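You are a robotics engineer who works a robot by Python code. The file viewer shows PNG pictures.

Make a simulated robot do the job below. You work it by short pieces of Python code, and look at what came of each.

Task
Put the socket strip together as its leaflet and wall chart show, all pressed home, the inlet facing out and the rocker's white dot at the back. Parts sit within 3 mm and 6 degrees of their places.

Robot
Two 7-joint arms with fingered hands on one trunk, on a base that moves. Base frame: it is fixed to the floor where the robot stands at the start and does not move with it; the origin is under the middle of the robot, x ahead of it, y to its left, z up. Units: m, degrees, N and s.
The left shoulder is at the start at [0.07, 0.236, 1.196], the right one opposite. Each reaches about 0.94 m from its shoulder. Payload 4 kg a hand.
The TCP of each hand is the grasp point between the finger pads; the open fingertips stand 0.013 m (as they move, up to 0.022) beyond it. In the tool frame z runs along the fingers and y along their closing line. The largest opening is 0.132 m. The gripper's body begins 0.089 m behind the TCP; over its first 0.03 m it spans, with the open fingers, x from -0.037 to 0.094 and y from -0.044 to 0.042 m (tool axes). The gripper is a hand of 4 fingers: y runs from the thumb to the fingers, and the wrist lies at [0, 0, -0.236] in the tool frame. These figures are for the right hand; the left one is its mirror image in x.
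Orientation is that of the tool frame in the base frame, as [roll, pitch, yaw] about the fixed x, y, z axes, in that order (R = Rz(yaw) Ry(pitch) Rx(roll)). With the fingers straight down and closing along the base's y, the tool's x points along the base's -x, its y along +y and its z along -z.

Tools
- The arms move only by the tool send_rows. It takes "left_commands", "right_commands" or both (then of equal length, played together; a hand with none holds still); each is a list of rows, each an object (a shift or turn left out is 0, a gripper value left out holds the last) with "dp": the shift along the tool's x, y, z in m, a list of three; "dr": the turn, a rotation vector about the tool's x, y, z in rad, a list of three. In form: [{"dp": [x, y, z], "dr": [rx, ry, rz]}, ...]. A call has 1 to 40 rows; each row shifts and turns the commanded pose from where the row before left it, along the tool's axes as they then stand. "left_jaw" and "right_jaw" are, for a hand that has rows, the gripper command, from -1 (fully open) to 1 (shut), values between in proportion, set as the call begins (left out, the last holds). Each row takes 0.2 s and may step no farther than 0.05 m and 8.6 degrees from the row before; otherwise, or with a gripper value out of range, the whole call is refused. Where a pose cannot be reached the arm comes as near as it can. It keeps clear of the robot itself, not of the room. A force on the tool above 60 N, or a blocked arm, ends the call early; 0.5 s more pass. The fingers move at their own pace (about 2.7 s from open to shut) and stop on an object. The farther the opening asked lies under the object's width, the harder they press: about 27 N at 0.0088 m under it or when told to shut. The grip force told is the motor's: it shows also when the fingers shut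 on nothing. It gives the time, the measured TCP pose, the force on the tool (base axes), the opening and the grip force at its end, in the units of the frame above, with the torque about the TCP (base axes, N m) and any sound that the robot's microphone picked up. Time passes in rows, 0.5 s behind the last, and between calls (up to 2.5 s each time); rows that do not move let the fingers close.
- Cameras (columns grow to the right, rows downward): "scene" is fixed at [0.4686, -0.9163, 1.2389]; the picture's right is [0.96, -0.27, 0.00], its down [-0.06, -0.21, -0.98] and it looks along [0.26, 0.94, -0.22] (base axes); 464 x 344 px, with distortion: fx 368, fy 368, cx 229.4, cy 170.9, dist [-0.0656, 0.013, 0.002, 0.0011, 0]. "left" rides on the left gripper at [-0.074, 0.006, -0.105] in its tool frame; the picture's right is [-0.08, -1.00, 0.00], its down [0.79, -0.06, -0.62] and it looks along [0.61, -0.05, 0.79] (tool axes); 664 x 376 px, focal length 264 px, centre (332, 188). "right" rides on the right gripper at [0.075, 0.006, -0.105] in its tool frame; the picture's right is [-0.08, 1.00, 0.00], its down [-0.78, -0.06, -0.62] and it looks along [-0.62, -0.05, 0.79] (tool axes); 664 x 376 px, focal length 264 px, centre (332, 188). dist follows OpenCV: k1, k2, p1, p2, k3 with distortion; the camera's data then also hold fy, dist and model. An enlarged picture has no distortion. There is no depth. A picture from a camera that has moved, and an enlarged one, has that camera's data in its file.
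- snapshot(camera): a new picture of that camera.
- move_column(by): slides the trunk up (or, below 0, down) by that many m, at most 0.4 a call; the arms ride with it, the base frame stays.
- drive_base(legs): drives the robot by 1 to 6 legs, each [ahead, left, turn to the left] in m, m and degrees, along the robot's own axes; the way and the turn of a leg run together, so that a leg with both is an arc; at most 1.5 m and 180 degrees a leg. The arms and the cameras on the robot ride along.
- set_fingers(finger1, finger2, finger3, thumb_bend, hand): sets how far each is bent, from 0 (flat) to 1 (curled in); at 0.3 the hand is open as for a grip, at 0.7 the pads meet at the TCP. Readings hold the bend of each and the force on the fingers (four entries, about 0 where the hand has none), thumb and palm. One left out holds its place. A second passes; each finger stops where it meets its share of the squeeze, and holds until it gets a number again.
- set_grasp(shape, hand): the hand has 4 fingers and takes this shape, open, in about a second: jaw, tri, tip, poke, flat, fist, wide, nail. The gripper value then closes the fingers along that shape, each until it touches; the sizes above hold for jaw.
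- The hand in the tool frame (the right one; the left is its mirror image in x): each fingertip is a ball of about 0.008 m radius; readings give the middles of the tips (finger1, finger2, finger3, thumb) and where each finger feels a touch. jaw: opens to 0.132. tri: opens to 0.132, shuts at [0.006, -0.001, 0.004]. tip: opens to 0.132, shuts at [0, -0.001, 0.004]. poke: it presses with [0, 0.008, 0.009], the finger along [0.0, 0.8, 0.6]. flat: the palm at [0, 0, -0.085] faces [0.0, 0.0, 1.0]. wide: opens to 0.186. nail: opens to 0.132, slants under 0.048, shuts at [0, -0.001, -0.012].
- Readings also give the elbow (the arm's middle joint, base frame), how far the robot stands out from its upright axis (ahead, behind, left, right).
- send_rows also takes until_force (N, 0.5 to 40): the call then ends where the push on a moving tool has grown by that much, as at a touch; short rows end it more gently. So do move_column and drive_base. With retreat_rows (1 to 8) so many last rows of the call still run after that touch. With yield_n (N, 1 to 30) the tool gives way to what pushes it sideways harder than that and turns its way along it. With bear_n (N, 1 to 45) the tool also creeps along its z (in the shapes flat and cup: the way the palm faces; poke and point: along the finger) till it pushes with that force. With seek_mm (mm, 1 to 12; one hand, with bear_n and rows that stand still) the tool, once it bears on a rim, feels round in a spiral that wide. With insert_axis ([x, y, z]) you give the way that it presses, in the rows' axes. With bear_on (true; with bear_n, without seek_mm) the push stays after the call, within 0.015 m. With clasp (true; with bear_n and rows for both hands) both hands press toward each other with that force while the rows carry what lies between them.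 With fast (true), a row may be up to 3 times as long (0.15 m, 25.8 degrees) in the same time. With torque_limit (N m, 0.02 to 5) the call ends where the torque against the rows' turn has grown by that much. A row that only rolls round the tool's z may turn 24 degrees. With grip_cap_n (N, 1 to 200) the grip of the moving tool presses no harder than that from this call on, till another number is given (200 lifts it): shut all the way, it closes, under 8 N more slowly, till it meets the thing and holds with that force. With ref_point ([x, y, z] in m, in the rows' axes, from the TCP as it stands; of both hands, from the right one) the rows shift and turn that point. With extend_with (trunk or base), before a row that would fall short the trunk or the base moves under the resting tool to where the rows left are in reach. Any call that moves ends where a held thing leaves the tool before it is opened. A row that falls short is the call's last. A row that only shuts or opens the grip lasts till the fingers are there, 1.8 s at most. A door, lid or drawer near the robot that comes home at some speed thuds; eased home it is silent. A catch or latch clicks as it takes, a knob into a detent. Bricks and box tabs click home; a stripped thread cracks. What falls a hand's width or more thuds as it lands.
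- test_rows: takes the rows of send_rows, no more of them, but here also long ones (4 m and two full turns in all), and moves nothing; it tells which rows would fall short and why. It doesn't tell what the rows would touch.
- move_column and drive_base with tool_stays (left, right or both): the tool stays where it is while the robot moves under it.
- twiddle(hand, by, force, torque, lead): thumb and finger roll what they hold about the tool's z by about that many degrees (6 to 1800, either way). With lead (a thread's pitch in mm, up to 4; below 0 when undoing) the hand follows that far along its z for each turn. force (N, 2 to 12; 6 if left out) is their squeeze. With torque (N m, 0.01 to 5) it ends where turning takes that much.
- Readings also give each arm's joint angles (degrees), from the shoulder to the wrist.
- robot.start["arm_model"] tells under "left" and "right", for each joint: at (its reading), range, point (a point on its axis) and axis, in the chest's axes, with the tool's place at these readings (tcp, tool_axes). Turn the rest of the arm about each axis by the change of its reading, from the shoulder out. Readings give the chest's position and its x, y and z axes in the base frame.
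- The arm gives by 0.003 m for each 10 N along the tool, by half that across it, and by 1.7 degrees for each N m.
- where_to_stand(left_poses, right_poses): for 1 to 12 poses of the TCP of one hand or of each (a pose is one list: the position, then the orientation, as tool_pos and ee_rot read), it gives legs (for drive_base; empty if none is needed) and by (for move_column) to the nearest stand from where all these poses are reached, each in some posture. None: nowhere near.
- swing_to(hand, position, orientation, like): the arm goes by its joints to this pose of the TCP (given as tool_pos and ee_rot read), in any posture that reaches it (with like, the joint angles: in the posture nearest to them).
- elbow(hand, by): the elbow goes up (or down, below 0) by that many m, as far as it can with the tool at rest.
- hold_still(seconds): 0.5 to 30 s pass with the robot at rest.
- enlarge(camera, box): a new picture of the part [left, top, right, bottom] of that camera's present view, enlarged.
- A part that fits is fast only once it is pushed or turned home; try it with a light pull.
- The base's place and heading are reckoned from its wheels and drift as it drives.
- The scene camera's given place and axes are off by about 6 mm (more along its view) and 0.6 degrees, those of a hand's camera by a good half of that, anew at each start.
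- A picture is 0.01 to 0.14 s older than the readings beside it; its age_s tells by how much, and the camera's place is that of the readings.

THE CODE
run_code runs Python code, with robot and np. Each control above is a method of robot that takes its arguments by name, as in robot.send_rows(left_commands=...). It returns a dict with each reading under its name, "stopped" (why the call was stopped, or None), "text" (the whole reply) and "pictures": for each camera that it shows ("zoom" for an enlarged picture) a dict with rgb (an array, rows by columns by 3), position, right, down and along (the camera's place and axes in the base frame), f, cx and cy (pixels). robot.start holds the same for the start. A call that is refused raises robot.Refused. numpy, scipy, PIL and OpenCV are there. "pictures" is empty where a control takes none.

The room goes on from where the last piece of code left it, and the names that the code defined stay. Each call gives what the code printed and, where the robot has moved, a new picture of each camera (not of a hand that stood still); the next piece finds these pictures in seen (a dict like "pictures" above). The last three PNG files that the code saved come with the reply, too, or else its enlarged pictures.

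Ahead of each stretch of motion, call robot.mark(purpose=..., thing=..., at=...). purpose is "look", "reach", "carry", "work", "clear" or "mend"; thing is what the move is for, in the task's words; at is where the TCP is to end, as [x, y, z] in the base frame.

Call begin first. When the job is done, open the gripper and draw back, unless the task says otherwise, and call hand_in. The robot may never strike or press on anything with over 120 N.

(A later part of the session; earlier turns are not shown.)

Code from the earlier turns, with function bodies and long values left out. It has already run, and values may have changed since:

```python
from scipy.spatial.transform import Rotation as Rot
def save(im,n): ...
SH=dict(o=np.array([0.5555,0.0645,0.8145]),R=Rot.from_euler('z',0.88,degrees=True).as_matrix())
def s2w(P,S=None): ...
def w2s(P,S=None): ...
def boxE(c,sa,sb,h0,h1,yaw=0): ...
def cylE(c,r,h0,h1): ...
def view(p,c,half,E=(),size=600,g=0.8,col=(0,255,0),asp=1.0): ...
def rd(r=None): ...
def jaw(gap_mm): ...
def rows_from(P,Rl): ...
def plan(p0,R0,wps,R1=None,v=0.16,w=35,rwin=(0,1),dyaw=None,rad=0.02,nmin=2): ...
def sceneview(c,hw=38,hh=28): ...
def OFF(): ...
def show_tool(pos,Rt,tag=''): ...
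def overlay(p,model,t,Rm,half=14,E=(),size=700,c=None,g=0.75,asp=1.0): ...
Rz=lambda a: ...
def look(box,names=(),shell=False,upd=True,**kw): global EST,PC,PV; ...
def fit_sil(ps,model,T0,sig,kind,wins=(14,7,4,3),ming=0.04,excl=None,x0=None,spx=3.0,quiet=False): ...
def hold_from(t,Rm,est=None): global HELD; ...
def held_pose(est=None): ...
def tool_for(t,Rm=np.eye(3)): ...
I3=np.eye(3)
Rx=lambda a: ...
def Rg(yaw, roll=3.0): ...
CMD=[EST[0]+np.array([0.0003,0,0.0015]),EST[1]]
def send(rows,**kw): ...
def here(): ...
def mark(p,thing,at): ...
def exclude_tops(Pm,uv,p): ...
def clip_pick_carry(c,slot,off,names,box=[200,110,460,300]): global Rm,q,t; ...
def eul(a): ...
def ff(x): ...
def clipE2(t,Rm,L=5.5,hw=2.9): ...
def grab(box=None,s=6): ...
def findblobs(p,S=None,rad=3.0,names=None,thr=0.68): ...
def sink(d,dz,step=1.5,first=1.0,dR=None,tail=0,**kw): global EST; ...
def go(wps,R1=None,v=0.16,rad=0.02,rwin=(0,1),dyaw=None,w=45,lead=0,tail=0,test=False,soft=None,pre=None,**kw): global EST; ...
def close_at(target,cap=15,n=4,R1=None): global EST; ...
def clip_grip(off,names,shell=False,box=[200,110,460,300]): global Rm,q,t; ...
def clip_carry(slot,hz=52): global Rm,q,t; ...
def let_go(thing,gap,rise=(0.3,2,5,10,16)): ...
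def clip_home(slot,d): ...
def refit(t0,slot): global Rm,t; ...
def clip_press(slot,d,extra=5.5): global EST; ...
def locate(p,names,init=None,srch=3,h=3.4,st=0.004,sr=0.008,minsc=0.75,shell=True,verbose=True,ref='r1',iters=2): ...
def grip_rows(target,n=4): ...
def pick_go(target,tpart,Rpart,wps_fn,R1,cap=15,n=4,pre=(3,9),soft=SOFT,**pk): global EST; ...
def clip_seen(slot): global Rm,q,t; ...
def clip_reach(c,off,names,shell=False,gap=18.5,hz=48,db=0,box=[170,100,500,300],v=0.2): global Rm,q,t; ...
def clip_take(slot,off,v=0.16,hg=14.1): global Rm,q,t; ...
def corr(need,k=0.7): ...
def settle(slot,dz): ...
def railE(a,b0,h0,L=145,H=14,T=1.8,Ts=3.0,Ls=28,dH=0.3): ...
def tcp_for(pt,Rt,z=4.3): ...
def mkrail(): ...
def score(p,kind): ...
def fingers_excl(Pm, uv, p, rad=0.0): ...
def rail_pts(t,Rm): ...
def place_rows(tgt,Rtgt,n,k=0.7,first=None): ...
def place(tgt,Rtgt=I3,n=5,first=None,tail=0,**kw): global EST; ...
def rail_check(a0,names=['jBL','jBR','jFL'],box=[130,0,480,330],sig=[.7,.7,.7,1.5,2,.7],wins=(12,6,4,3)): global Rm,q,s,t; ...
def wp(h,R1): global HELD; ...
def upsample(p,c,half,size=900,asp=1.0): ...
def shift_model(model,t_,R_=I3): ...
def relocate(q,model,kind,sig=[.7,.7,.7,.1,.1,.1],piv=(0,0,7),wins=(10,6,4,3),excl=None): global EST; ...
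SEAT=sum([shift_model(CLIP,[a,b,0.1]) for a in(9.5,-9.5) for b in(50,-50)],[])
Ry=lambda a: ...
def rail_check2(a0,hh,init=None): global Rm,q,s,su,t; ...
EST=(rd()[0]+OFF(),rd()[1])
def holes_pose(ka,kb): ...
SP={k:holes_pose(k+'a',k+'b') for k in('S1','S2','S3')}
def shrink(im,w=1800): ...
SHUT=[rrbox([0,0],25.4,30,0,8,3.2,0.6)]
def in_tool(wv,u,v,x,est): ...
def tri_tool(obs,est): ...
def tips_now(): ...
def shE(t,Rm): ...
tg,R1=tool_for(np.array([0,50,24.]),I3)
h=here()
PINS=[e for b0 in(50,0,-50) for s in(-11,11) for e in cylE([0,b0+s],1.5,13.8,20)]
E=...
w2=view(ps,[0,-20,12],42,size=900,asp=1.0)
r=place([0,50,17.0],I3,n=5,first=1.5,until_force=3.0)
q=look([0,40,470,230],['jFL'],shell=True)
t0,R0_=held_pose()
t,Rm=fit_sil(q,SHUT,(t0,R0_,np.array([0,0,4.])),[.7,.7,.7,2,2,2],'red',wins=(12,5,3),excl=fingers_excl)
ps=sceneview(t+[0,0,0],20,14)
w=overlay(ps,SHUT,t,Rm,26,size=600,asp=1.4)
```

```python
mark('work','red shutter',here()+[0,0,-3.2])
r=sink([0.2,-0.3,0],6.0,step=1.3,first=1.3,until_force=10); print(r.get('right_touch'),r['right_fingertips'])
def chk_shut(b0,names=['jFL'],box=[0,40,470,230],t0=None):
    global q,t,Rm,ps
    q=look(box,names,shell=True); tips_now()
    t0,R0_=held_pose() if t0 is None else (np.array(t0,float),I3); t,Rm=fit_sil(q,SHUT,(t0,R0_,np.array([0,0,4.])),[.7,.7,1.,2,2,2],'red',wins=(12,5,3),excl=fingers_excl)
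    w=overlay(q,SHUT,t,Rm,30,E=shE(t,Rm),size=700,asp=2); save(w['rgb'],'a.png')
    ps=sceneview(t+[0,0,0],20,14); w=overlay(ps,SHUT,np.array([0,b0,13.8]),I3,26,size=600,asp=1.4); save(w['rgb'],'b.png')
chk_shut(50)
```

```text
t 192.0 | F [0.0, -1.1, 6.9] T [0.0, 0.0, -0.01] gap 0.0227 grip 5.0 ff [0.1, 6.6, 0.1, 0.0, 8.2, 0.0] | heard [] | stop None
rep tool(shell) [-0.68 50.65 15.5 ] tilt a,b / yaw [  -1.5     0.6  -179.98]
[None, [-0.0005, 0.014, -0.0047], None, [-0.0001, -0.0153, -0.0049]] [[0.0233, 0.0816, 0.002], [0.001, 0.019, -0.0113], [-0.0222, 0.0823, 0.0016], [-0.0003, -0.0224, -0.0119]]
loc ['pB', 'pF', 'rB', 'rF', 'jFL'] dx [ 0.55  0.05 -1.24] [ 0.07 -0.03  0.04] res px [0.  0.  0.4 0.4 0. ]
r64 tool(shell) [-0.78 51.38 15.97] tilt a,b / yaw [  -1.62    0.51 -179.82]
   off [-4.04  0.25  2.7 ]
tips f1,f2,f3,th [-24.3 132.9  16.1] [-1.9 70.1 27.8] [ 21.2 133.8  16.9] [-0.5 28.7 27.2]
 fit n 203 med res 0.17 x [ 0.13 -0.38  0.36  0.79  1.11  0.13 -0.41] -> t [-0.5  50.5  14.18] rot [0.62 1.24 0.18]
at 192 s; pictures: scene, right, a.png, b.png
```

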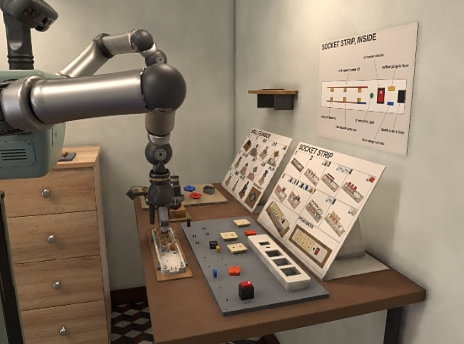

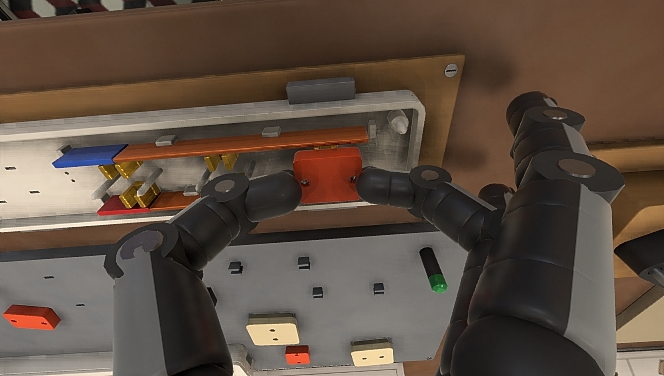

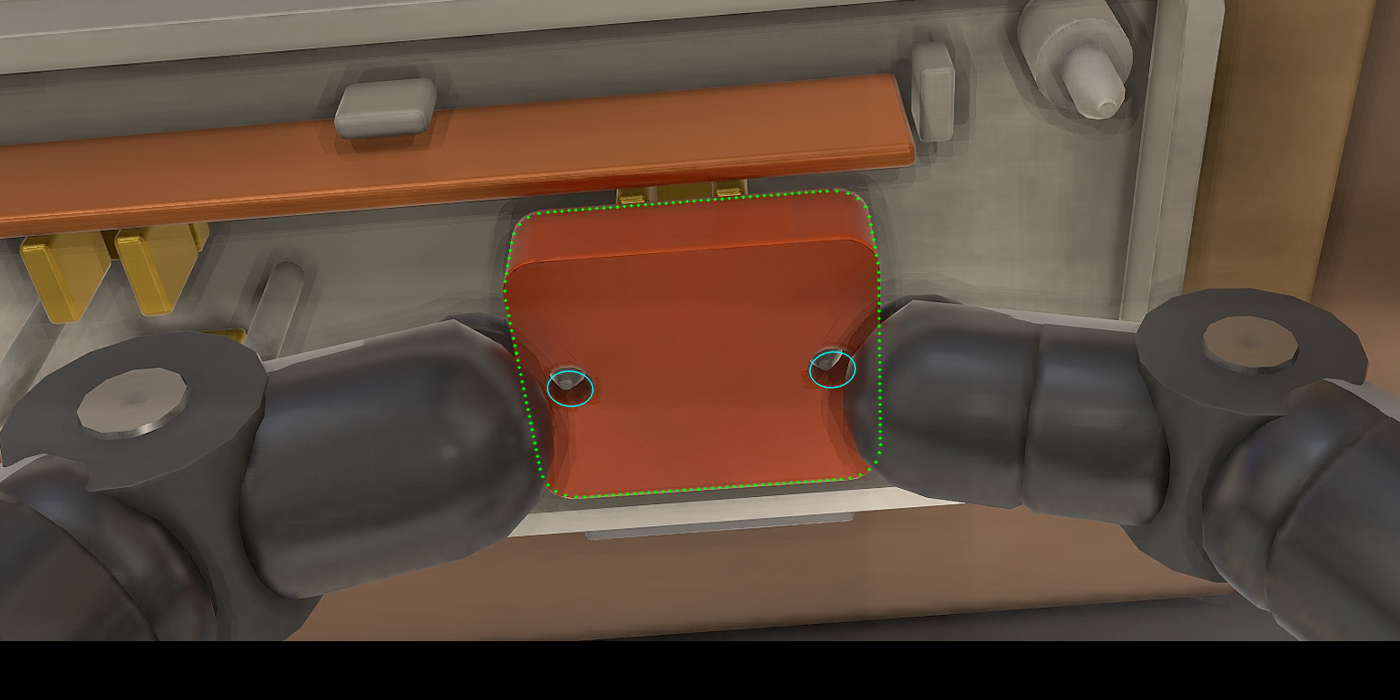

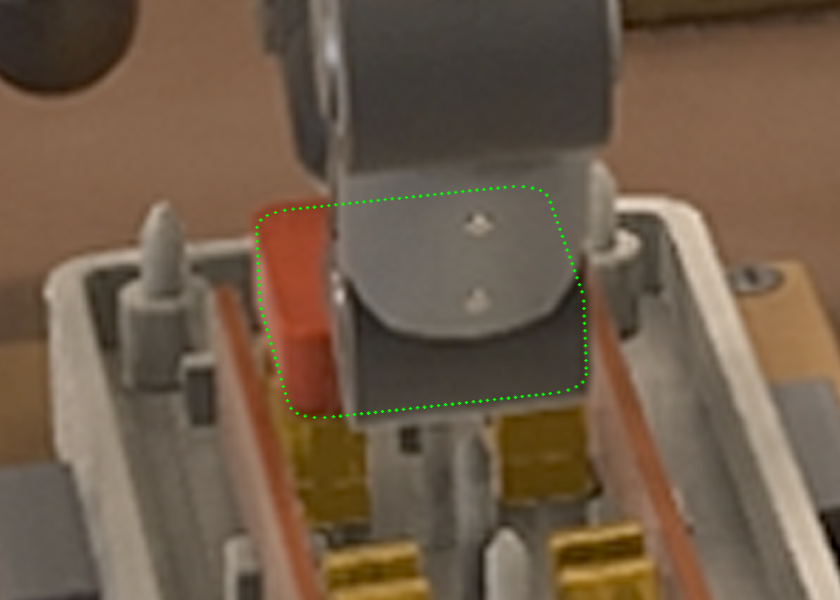

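```python
r=sink([0.3,-0.2,0],3.2,step=1.6,first=1.6); print(r.get('right_touch'),r['right_fingertips'])
chk_shut(50)
```

```text
t 192.6 | F [-1.7, -2.3, 13.6] T [-0.07, 0.01, -0.03] gap 0.024 grip 4.9 ff [0.0, 9.1, 0.0, 0.1, 13.0, 0.0] | heard [] | stop None
rep tool(shell) [ 0.65 51.92 14.74] tilt a,b / yaw [  -1.5     0.6  -179.98]
[None, [-0.0005, 0.0138, -0.0047], None, [0.0005, -0.0164, -0.0054]] [[0.0233, 0.0816, 0.002], [0.001, 0.019, -0.0113], [-0.0222, 0.0823, 0.0016], [0.0005, -0.0225, -0.0133]]
loc ['pB', 'pF', 'rB', 'rF', 'jFL'] dx [-0.36 -0.35 -0.68] [-0.03 -0.05 -0.03] res px [0.1 0.1 0.1 0.2 0. ]
r65 tool(shell) [-0.38 51.53 14.93] tilt a,b / yaw [  -1.58    0.54 -179.8 ]
   off [-4.31 -0.5   2.02]
tips f1,f2,f3,th [-24.  133.1  15. ] [-1.6 70.2 26.7] [ 21.5 133.9  15.8] [-0.9 28.7 27.6]
 fit n 205 med res 0.18 x [ 0.27 -0.47  0.93  0.64  1.49  0.01 -0.01] -> t [ 0.01 50.54 13.7 ] rot [0.42 1.59 0.08]
at 193 s; pictures: scene, a.png, b.png
```

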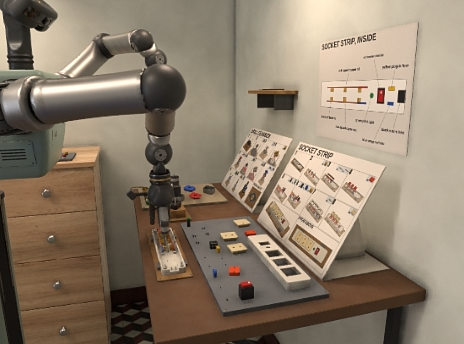

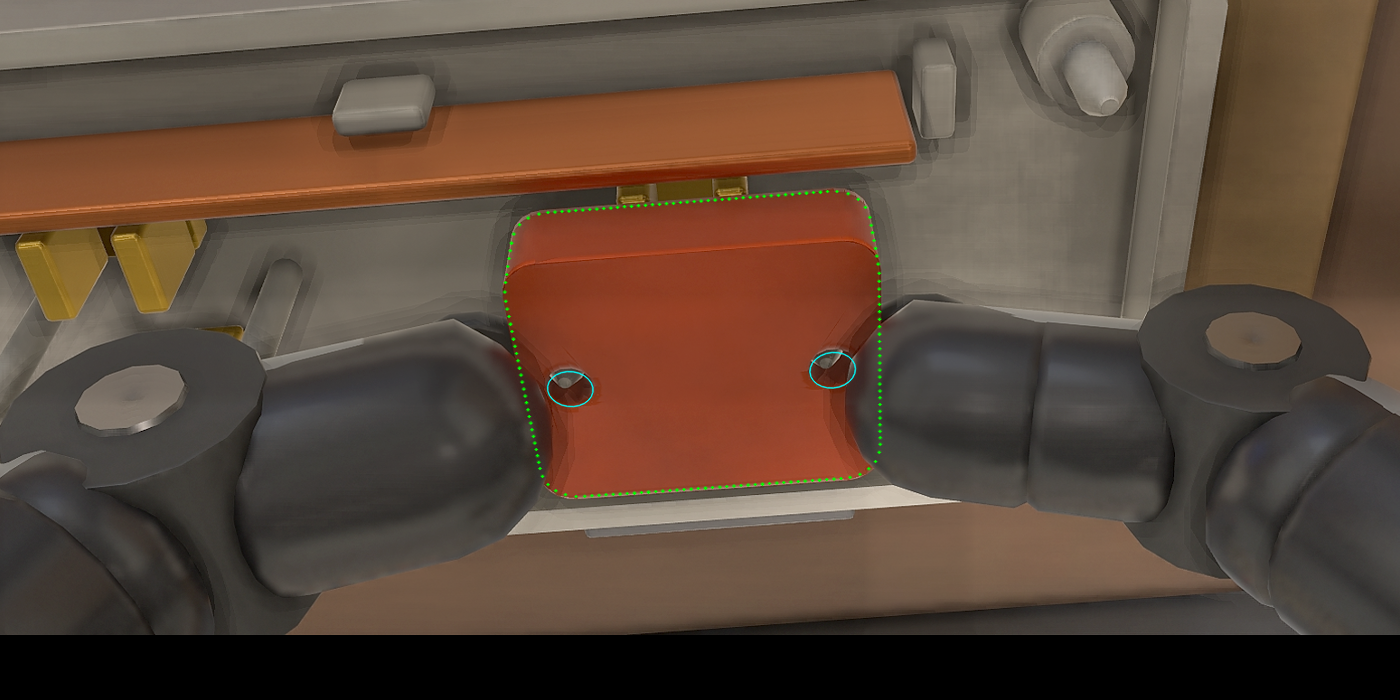

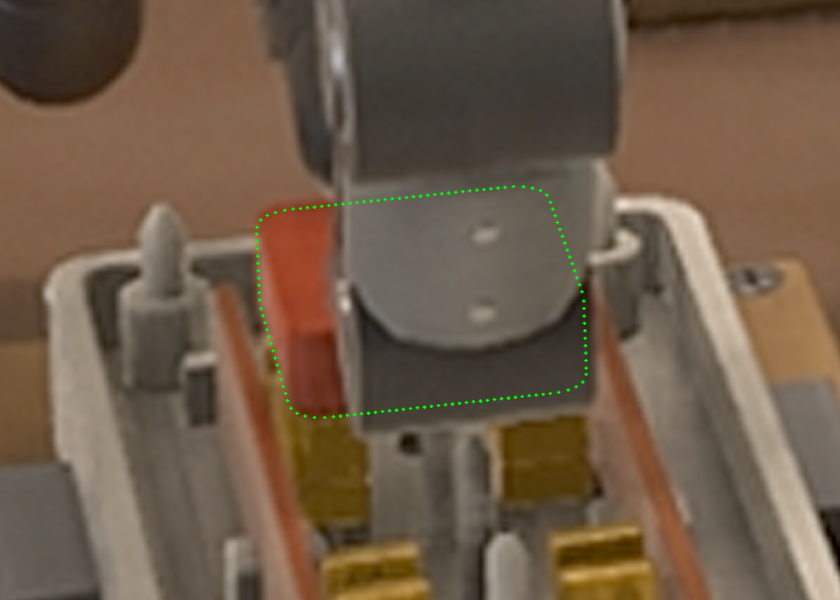

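```python
r=let_go('red shutter',30,rise=(3.5,5.5,8,14,22,30)); print(r['right_fingertips'])
c,y=SP['S1']; R1=Rg(270+y,2.6)
MID=np.array([0,-1.3,-11.2])
def nail_tcp(c,hc,R1): 
    Rl=SH['R'].T@R1; return np.array([c[0],c[1],hc])-Rl@(MID+[0,0.7,0])
tg=nail_tcp(c,6.2+16,R1); print(tg)
mark('reach','red shutter',nail_tcp(c,11.2,R1))
h=here()
r=go([h+[15,-30,14],[c[0]-12,c[1]+25,42],tg],R1,v=0.2,rad=0.04,right_jaw=jaw(25.5),rwin=(0.03,0.85),soft=(5,2,0.5))
print(r['right_fingertips'],r['right_bend'])
q=look([150,0,560,260],['S1a','S1b'],shell=['t0','t1','t2','t3','t4']); tips_now()
t,Rm=fit_sil(q,SHUT,(c,Rz(y),np.array([0,0,4.])),[1,1,.1,.1,.1,2],'red',wins=(10,5,3),excl=fingers_excl)
w=overlay(q,SHUT,t,Rm,30,E=shE(t,Rm),size=700,asp=2); save(w['rgb'],'a.png'); print(here())
```

```text
t 194.3 | F [-0.1, 0.3, 0.0] T [0.0, 0.0, -0.01] gap 0.029 grip 0.1 ff [0.0, 0.0, 0.1, 0.0, 0.0, 0.0] | heard [] | stop None
[[0.0226, 0.1005, -0.0105], [-0.0006, 0.0221, -0.0113], [-0.0233, 0.1004, -0.0115], [0.0005, -0.0253, -0.0123]]
[ 135.9416 -216.4395   11.0387]
t 198.6 | F [0.1, -0.4, 0.7] T [0.01, -0.03, 0.02] gap 0.0254 grip 0.1 ff [0.1, 0.0, 0.0, 0.1, 0.0, 0.1] | heard [] | stop None
rep tool(shell) [ 134.58 -214.42   10.91] tilt a,b / yaw [  -2.4     0.1  -108.28]
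[[0.0226, 0.1027, -0.0133], [-0.0003, 0.0198, -0.0104], [-0.0229, 0.0971, -0.0077], [0.0001, -0.0221, -0.0136]] [0.0, 0.68, 0.06, 0.51]
loc ['t0', 't2', 't3', 'S1a', 'S1b'] dx [-0.34 -0.73 -0.35] [-0.04 -0.    0.13] res px [1.3 0.7 0.8 1.  0.1]
r66 tool(shell) [ 135.   -215.06   10.51] tilt a,b / yaw [  -2.59    0.   -108.22]
   off [-3.65 -1.16  1.56]
tips f1,f2,f3,th [  31.  -204.6   28.4] [ 116.7 -208.7   21.8] [  50.3 -163.1   22.6] [ 156.5 -222.3   23.1]
 fit n 263 med res 0.57 x [ 0.31  0.1   0.01  0.04 -0.01 -0.49  0.4 ] -> t [ 137.31 -216.68   -1.79] rot [  0.05   0.   -18.69]
[ 135.9416 -216.4395   11.0387]
at 199 s; pictures: scene, right, a.png
```

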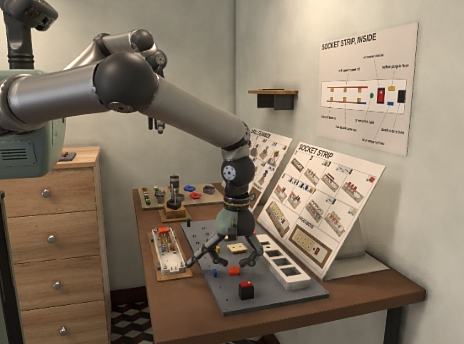

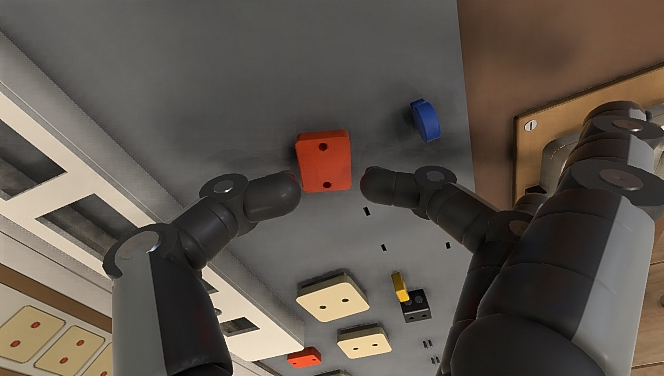

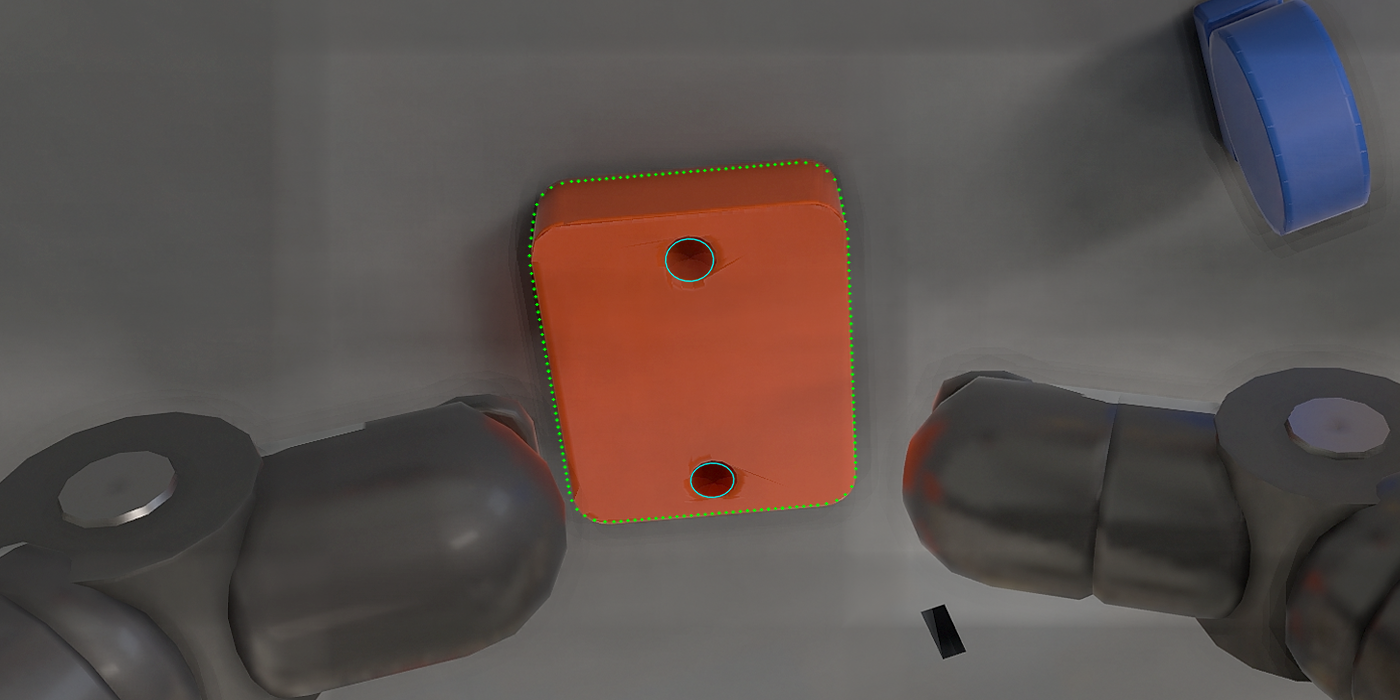

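```python
tS,RS=t.copy(),Rm.copy()
def descend(tg,R1=None,k=0.6,soft=(0.36,0.66,0.88,1.0),**kw):
    """from the measured hover straight down to tg (actual TCP, shell mm); lateral correction in the first two rows"""
    global EST
    need=np.array(tg,float)-w2s(EST[0]); d=corr(need*[1,1,0],k); h=here(); dz=need[2]-0.5*(h[2]-w2s(EST[0])[2])
    R1c=CMD[1] if R1 is None else R1@EST[1].T@CMD[1]
    P=[CMD[0]]+[s2w(h+d*min(1,(i+1)/2)+[0,0,dz*u]) for i,u in enumerate(soft)]
    Rh=Rot.from_rotvec(0.5*Rot.from_matrix(R1c@CMD[1].T).as_rotvec()).as_matrix()@CMD[1]
    r=send(rows_from(P,[CMD[1],Rh]+[R1c]*(len(soft)-1)),**kw); EST=(rd()[0]+OFF(),rd()[1]); show_tool(*EST,'rep'); print('  want',np.round(tg,2),'cmd',here().round(2),r.get('right_touch')); return r
yh=(SH['R'].T@EST[1])[:,1]
tgP=np.array([tS[0],tS[1],0.6])+0.65*yh*[1,1,0]
r=descend(tgP,Rg(251.5,2.6))
q=look([150,40,560,260],['S1a','S1b'],shell=['t0','t1','t2','t3','t4']); tips_now()
t,Rm=fit_sil(q,SHUT,(tS,RS,np.array([0,0,4.])),[1,1,.1,.1,.1,2],'red',wins=(10,5,3),excl=fingers_excl)
w=overlay(q,SHUT,t,Rm,30,E=shE(t,Rm),size=700,asp=2); save(w['rgb'],'a.png'); hold_from(t,Rm)
```

```text
t 199.7 | F [0.4, 0.2, 0.0] T [-0.01, -0.02, 0.02] gap 0.0254 grip 0.1 ff [0.0, 0.1, 0.0, 0.1, 0.0, 0.1] | heard [] | stop None
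rep tool(shell) [ 136.68 -215.62    1.06] tilt a,b / yaw [  -2.7     0.   -108.28]
  want [ 136.69 -216.48    0.6 ] cmd [ 137.07 -217.03    0.87] None
loc ['t0', 't3', 'S1a', 'S1b'] dx [-0.39 -0.24 -0.17] [ 0.05 -0.09  0.02] res px [0.2 1.2 1.1 0.2]
r67 tool(shell) [ 136.74 -215.2     0.94] tilt a,b / yaw [  -2.61    0.09 -108.12]
   off [-3.61 -0.55  1.8 ]
tips f1,f2,f3,th [  32.8 -205.    18.9] [ 118.5 -208.9   12.2] [  48.7 -162.    16.2] [ 158.3 -222.4   13.5]
 fit n 224 med res 0.45 x [-0.08  0.07  0.    0.04 -0.01  0.3   0.38] -> t [ 137.23 -216.6    -1.79] rot [  0.09   0.01 -18.39]
held in tool [ 1.19 -1.03  2.68] [  0.01  -2.6  -90.28]
at 200 s; pictures: scene, right, a.png
```

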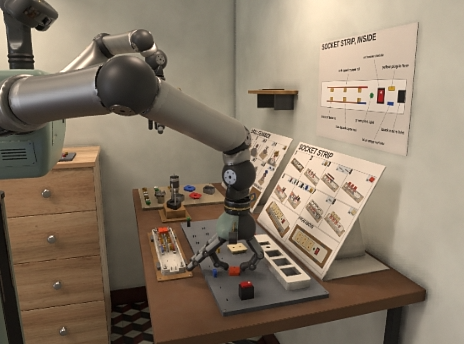

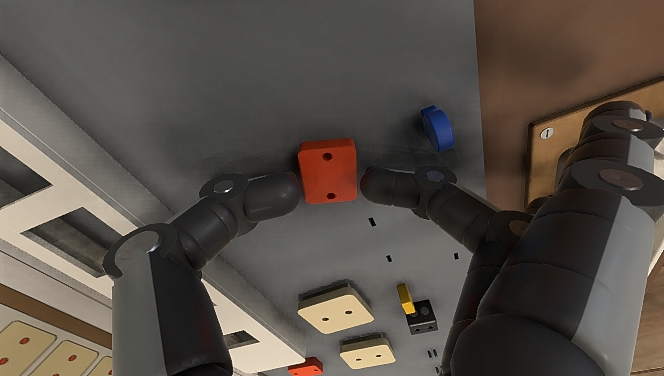

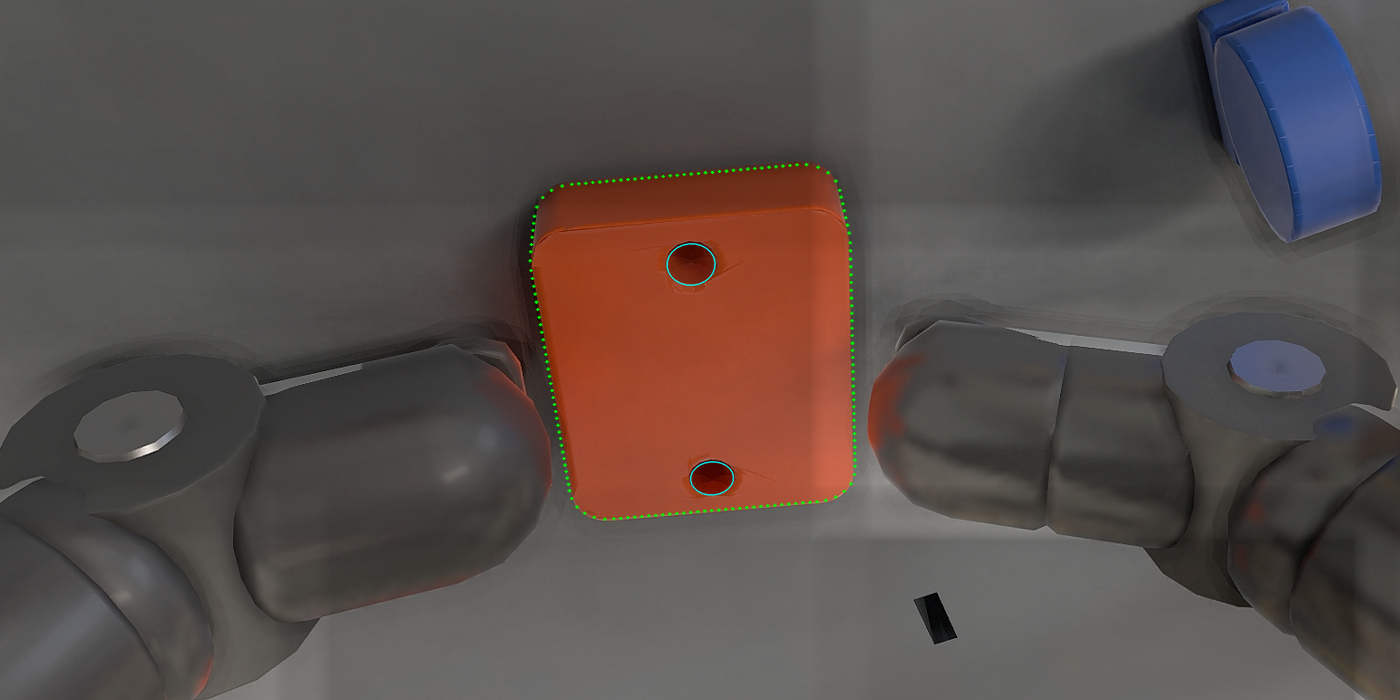

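```python
tS,RS=t.copy(),Rm.copy()
def grab_carry(d,tpart,Rpart,dact,ttgt,Rtgt,wfn,cap=5,n=7,pre=(2.5,7.5),soft=(5,2.5,1,0.3),slip=0.5,**pk):
    """close (shifting the command by d, shell mm), lift, and carry to a hover in one go"""
    global EST
    hold_from(np.array(tpart)-[0,0,slip],Rpart,(EST[0]+SH['R']@np.array(dact,float)/1000,EST[1]))
    g,R1=tool_for(np.array(ttgt,float),Rtgt); h=here(); d=np.array(d,float)
    P=[CMD[0],s2w(h+d*[1,1,0.6])]+[s2w(h+d)]*(n-1)+[s2w(h+d+[0,0,z]) for z in pre]
    rows=rows_from(P,[CMD[1]]*len(P))
    rows+=plan(P[-1],CMD[1],[s2w(x) for x in wfn(h+d,g)+[g+[0,0,soft[0]]]],R1,**pk)
    Pp=[s2w(g+[0,0,z]) for z in list(soft)+[0]]; rows+=rows_from(Pp,[R1]*len(Pp))
    tx=robot.test_rows(right_commands=rows[:40])['text']; assert tx.startswith('every row'),tx
    print(len(rows),'rows; goal',g.round(2))
    r=send(rows,right_jaw=1.0,grip_cap_n=cap); EST=(rd()[0]+OFF(),rd()[1]); show_tool(*EST,'rep'); print('  touch',r.get('right_touch'),r['right_bend'],r['right_fingertips']); return r
mark('carry','red shutter',[0,0,16])
r=grab_carry([0,-0.3,-1.4],tS,RS,[0.1,-0.8,-1.3],[0,0,24],I3,lambda h,g:[h+[-3,5,42],g+[8,-12,17]],v=0.18,rad=0.03,rwin=(0.1,0.8),w=45)
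q=look([150,0,560,260],['jFR','jBR','jBL','jFL'],shell=True); tips_now()
t0,R0_=held_pose(); t,Rm=fit_sil(q,SHUT,(t0,R0_,np.array([0,0,4.])),[1,1,1,1,2,2],'red',wins=(20,12,5,3),excl=fingers_excl)
w=overlay(q,SHUT,t,Rm,36,E=shE(t,Rm)+PINS,size=800,asp=2); save(w['rgb'],'a.png')
ps=sceneview(t+[0,0,0],22,16); w=overlay(ps,SHUT,t,Rm,30,E=PINS,size=600,asp=1.4); save(w['rgb'],'b.png'); print(here())
```

```text
held in tool [ 0.46 -0.65  1.9 ] [  0.01  -2.6  -90.28]
25 rows; goal [-0.56  0.46 25.93]
t 205.8 | F [0.2, 0.2, -0.1] T [0.01, 0.01, 0.02] gap 0.0178 grip 4.8 ff [0.0, 3.6, 0.1, 0.0, 3.5, 0.0] | heard [] | stop None
rep tool(shell) [-1.53  2.53 26.38] tilt a,b / yaw [ -2.5    0.1  -89.58]
  touch [None, [-0.0001, 0.0107, -0.004], None, [0.0005, -0.013, -0.0036]] [0.22, 0.71, 0.17, 0.53] [[0.0228, 0.0817, 0.0012], [0.0006, 0.0155, -0.0117], [-0.0225, 0.086, 0.0011], [0.0, -0.02, -0.0134]]
no landmarks
r68 tool(shell) [-1.45  3.14 25.76] tilt a,b / yaw [ -2.67  -0.03 -89.55]
   off [-3.45 -0.53  1.44]
tips f1,f2,f3,th [-82.9 -20.3  28.4] [-16.4   2.4  38.2] [-87.6  25.   28.7] [19.2  3.3 38.2]
 fit n 160 med res 0.24 x [ 0.58  0.17  0.15 -0.02  0.8   0.35 -0.09] -> t [-0.36  2.86 23.98] rot [-0.06  0.88  0.53]
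[-0.5607  0.4553 25.9297]
at 206 s; pictures: scene, right, a.png, b.png
```

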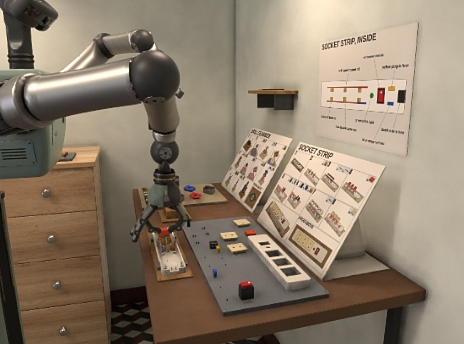

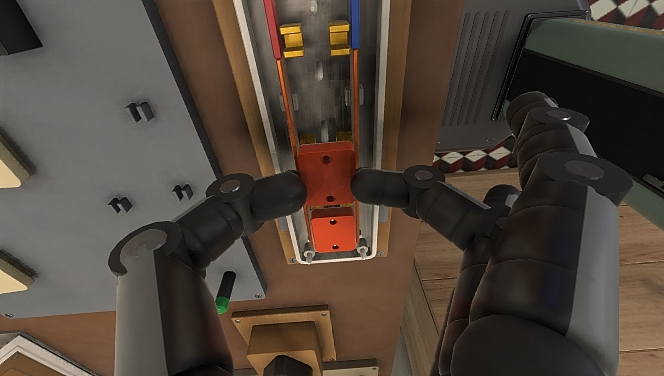

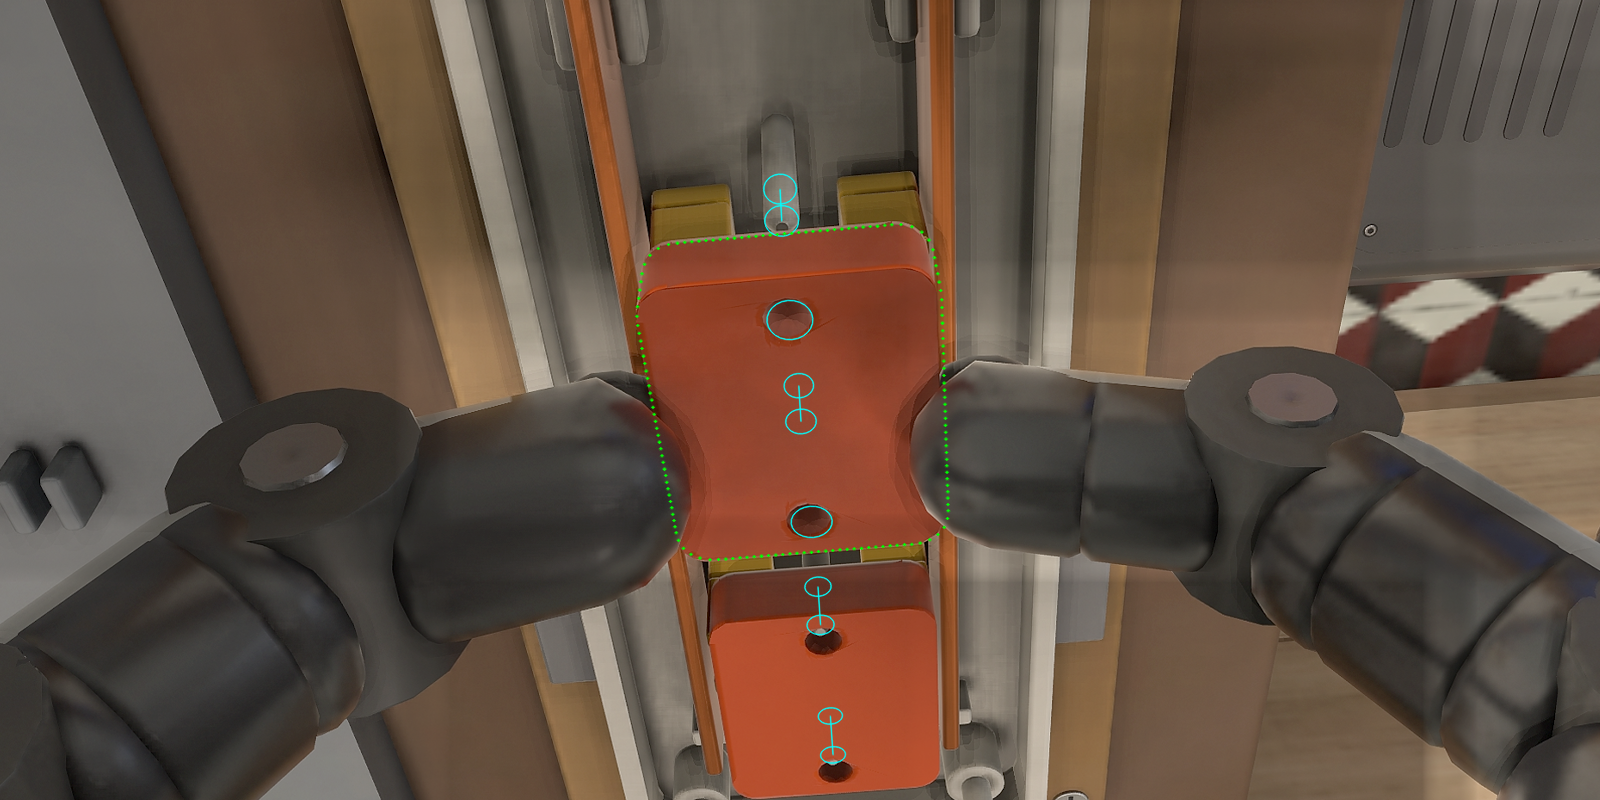

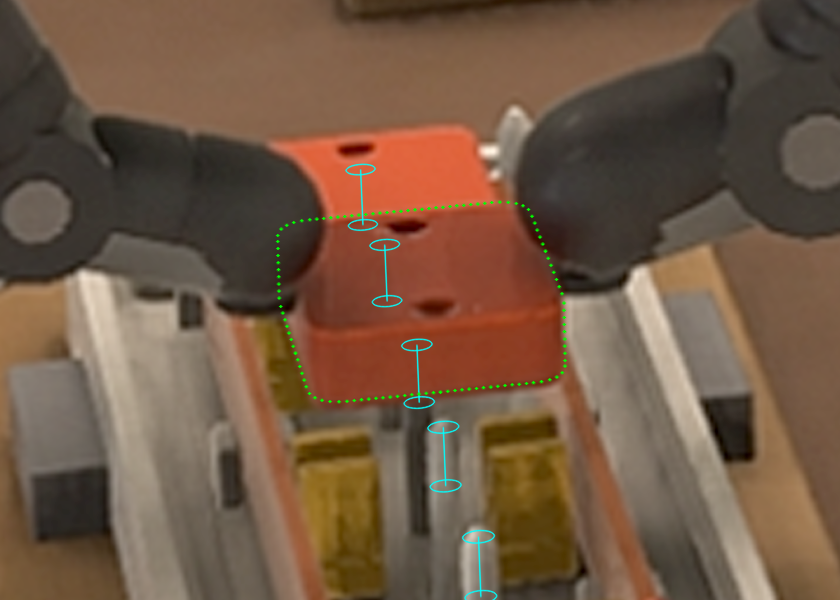

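```python
CMD[0]=CMD[0]+SH['R']@np.array([-0.73,1.5,0.2])/1000
print(len(SEAT), [np.round(m[0].mean(0),1) for m in SEAT][:8])
ex=lambda Pm,uv,p:(Pm[:,1]>-30)
q2=relocate(q,SEAT,'gold',excl=ex,sig=[.7,.7,.5,.1,.1,.1],piv=(0,-50,7))
t0,R0_=held_pose(); t,Rm=fit_sil(q2,SHUT,(t0,R0_,np.array([0,0,4.])),[1,1,.5,1,2,2],'red',wins=(12,5,3),excl=fingers_excl)
w=overlay(q2,SEAT,np.zeros(3),I3,60,E=shE(t,Rm)+PINS,size=1100,asp=0.8,c=[0,-15,15]); save(w['rgb'],'a.png')
```

```text
12 [array([ 9.5, 50. ,  1.9]), array([ 9.5, 54. ,  8. ]), array([ 9.5, 46. ,  8. ]), array([  9.5, -50. ,   1.9]), array([  9.5, -46. ,   8. ]), array([  9.5, -54. ,   8. ]), array([-9.5, 50. ,  1.9]), array([-9.5, 54. ,  8. ])]
 fit n 178 med res 0.37 x [ 0.06  0.13 -0.41 -0.    0.02 -0.02 -0.  ] -> t [ 0.08  0.13 -0.41] rot [-0.    0.02 -0.02]
reloc tool(shell) [-1.54  3.01 26.17] tilt a,b / yaw [ -2.65  -0.03 -89.53]
 fit n 159 med res 0.25 x [ 0.58  0.23  0.06 -0.02  0.86  0.38  0.05] -> t [-0.45  2.78 24.3 ] rot [-0.05  0.91  0.58]
at 206 s; pictures: a.png
```

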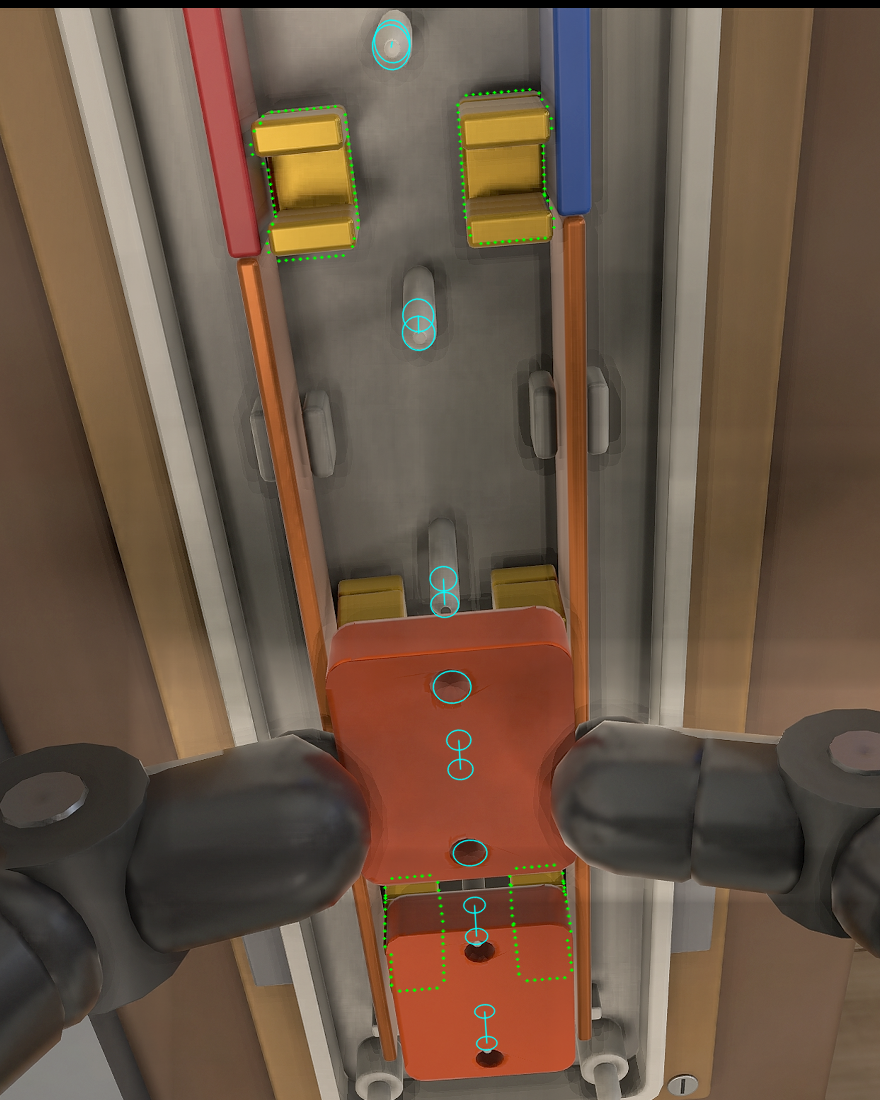

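```python
hold_from(t-[0,0,0.2],Rm)
def insert(tgt,Rtgt,zs,k=0.7,kz=0.5,**kw):
    """lateral and angular correction in the first row, then down through the part heights zs"""
    global EST
    t_,R_=held_pose(); p1,R1=tool_for(np.array([tgt[0],tgt[1],t_[2]],float),Rtgt)
    d=(p1-w2s(EST[0]))-np.array([k,k,kz])*(here()-w2s(EST[0])); R1c=R1@EST[1].T@CMD[1]; h=here()
    P=[CMD[0]]+[s2w(h+d+[0,0,z-t_[2]]) for z in zs]; print('  shift',d.round(2),'from part h',t_[2].round(2))
    r=send(rows_from(P,[CMD[1]]+[R1c]*len(zs)),**kw); EST=(rd()[0]+OFF(),rd()[1]); show_tool(*EST,'rep'); print('  part',held_pose()[0].round(2),r.get('right_touch')); return r
r=insert([0,0],I3,[23.5,22.5,21.0,19.3,17.3,15.3,13.5,11.8,10.3],until_force=7)
def chk_shut2(b0,ex,box=[230,0,430,270]):
    global q,t,Rm,ps
    q=look(box,[],shell=False); q=relocate(q,SEAT,'gold',excl=ex,sig=[.7,.7,.5,.1,.1,.1],piv=(0,-50,7))
    t0,R0_=held_pose(); t,Rm=fit_sil(q,SHUT,(t0,R0_,np.array([0,0,4.])),[.7,.7,1.,2,2,2],'red',wins=(12,5,3),excl=fingers_excl)
    w=overlay(q,SHUT,t,Rm,30,E=shE(t,Rm),size=700,asp=1.3); save(w['rgb'],'a.png')
    ps=sceneview(t+[0,0,0],20,14); w=overlay(ps,SHUT,np.array([0,b0,13.8]),I3,26,size=600,asp=1.4); save(w['rgb'],'b.png')
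chk_shut2(0,ex)
```

```text
held in tool [ 0.24 -1.17  2.02] [ -0.02  -1.74 -89.9 ]
  shift [ 0.25 -2.03  0.  ] from part h 24.1
t 208.3 | F [0.0, 0.2, 0.9] T [0.02, 0.02, 0.01] gap 0.0184 grip 5.0 ff [0.0, 4.3, 0.0, 0.1, 4.4, 0.0] | heard [] | stop stopped in row 9 (right hand): the force on the tool changed by as much as was asked; the commanded pose now lies on the row's line, as far along as the tool got
rep tool(shell) [ 0.05  0.9  15.28] tilt a,b / yaw [ -1.5   -0.2  -90.08]
  part [ 1.17  0.66 13.23] [None, [0.0012, 0.0102, -0.0042], None, [0.0008, -0.0141, -0.0041]]
no landmarks
r69 tool(shell) [-0.53  1.34 16.09] tilt a,b / yaw [ -1.66  -0.27 -90.01]
   off [-3.77 -0.29  1.78]
 fit n 77 med res 0.73 x [ 0.63  0.18  0.14  0.   -0.01  0.    2.82] -> t [0.63 0.18 0.15] rot [ 0.   -0.01  0.  ]
reloc tool(shell) [-1.16  1.16 15.94] tilt a,b / yaw [ -1.68  -0.27 -90.02]
 fit n 187 med res 0.20 x [ 0.3   0.21  0.11 -0.63  1.26  0.19 -0.48] -> t [ 0.16  1.08 14.  ] rot [-0.91  1.19  0.27]
at 208 s; pictures: scene, right, a.png, b.png
```

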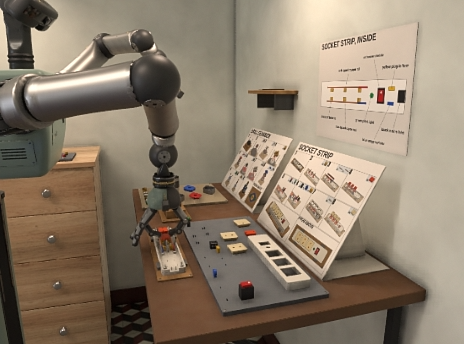

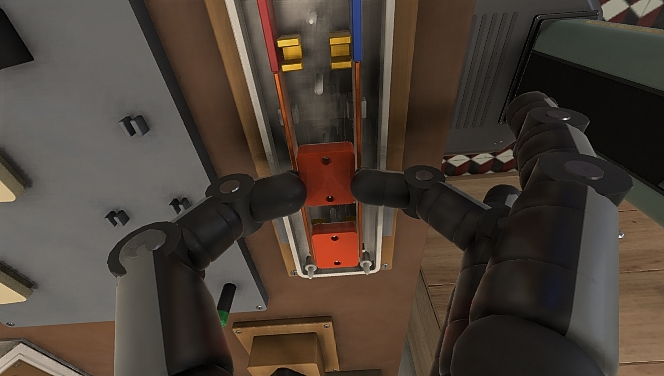

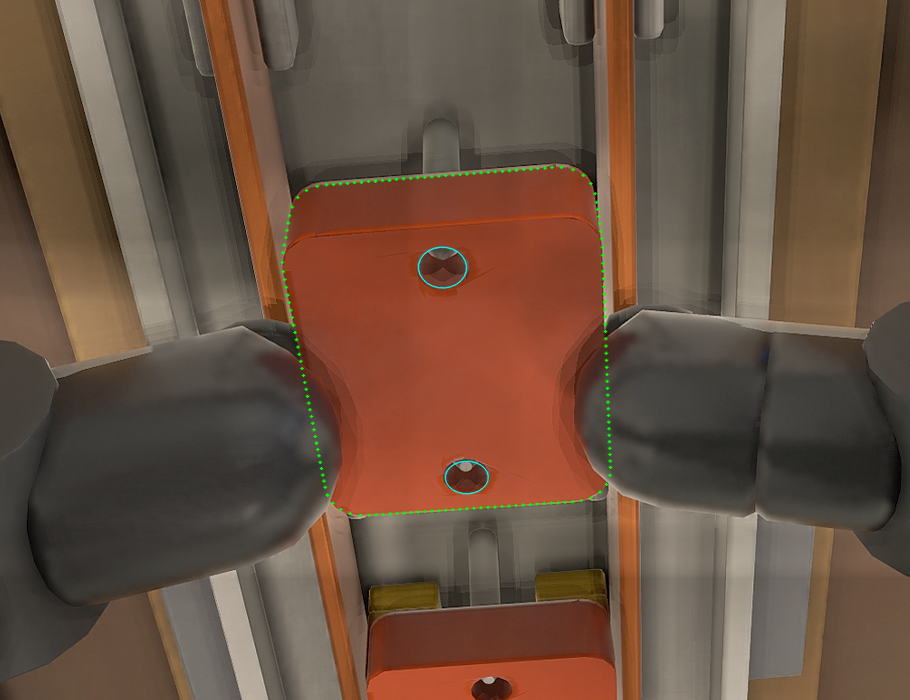

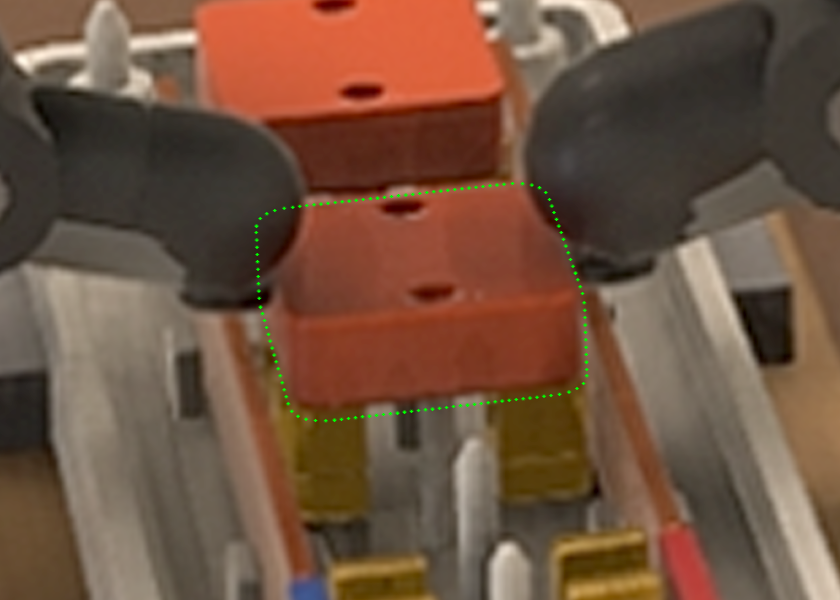

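```python
r=let_go('red shutter',30.5,rise=(0,0.5,3,9,17)); print(r['right_fingertips'])
c,y=SP['S3']; R1=Rg(180+y,2.6)
tg=nail_tcp(c,6.2+17,R1); print(tg)
mark('reach','red shutter',nail_tcp(c,11.2,R1))
h=here()
r=go([h+[25,0,8],[c[0]-20,c[1],38],tg],R1,v=0.2,rad=0.04,rwin=(0.03,0.85),soft=(5,2,0.5))
print(r['right_fingertips'],r['right_bend'])
q=look([200,0,560,300],['S3a','S3b','F3a','F3b','F2a','F2b'],shell=False); tips_now()
t,Rm=fit_sil(q,SHUT,(c,Rz(y),np.array([0,0,4.])),[1,1,.1,.1,.1,2],'red',wins=(10,5,3),excl=fingers_excl)
w=overlay(q,SHUT,t,Rm,30,E=shE(t,Rm),size=700,asp=2); save(w['rgb'],'a.png'); print(here())
ps=sceneview([280,-5,45],44,32); w=view(ps,[280,-5,45],85,size=700,asp=1.4); save(w['rgb'],'b.png')
ps=sceneview([0,0,14],24,22); w=overlay(ps,shift_model(SHUT,[0,0,0])+shift_model(SHUT,[0,50,0]),np.array([0,0,13.8]),I3,32,size=700,asp=1.2); save(w['rgb'],'c.png')
```

```text
t 210.8 | F [-0.6, 0.6, -0.2] T [0.06, 0.01, -0.01] gap 0.0302 grip 0.1 ff [0.0, 0.1, 0.1, 0.0, 0.1, 0.0] | heard [] | stop None
[[0.0229, 0.0959, -0.0053], [0.0004, 0.023, -0.0109], [-0.0232, 0.0997, -0.0103], [-0.0006, -0.0248, -0.0124]]
[251.9286  -4.6485  12.0387]
t 214.3 | F [0.3, 0.0, -0.1] T [-0.02, 0.02, 0.0] gap 0.0302 grip 0.1 ff [0.1, 0.0, 0.1, 0.0, 0.1, 0.0] | heard [] | stop None
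rep tool(shell) [251.85  -7.36  11.38] tilt a,b / yaw [ -2.8    0.2  -93.18]
[[0.0229, 0.0959, -0.0053], [0.0004, 0.023, -0.0109], [-0.0236, 0.1026, -0.0126], [-0.0006, -0.0248, -0.0124]] [0.07, 0.66, 0.01, 0.5]
Traceback (most recent call last):
  File "code53", line 13, in locate
    uv,sc=match(C[ref],q,PT[TEMPL.get(k,k)],h=h,srch=srch if it==0 else 1,Xb=X)
          ~~~~~^^^^^^^^^^^^^^^^^^^^^^^^^^^^^^^^^^^^^^^^^^^^^^^^^^^^^^^^^^^^^^^^
  File "code13", line 6, in match
    A=hpatch(pa,X,h,ppm).astype(np.float32).mean(2); Xb=X if Xb is None else Xb
      ~~~~~~^^^^^^^^^^^^
  File "code13", line 4, in hpatch
    return patch(p,np.array(X,float),ex,ey,h,h,ppm)[0]
           ~~~~~^^^^^^^^^^^^^^^^^^^^^^^^^^^^^^^^^^^
  File "code11", line 13, in patch
    P=c+(A[...,None]*ea+B[...,None]*eb)/1000
         ~~~~~~~~~~~^~~
TypeError: unsupported operand type(s) for *: 'float' and 'function'
at 214 s; pictures: scene, right, 1619_zoom.png, 1620_zoom.png, 1621_zoom.png
```

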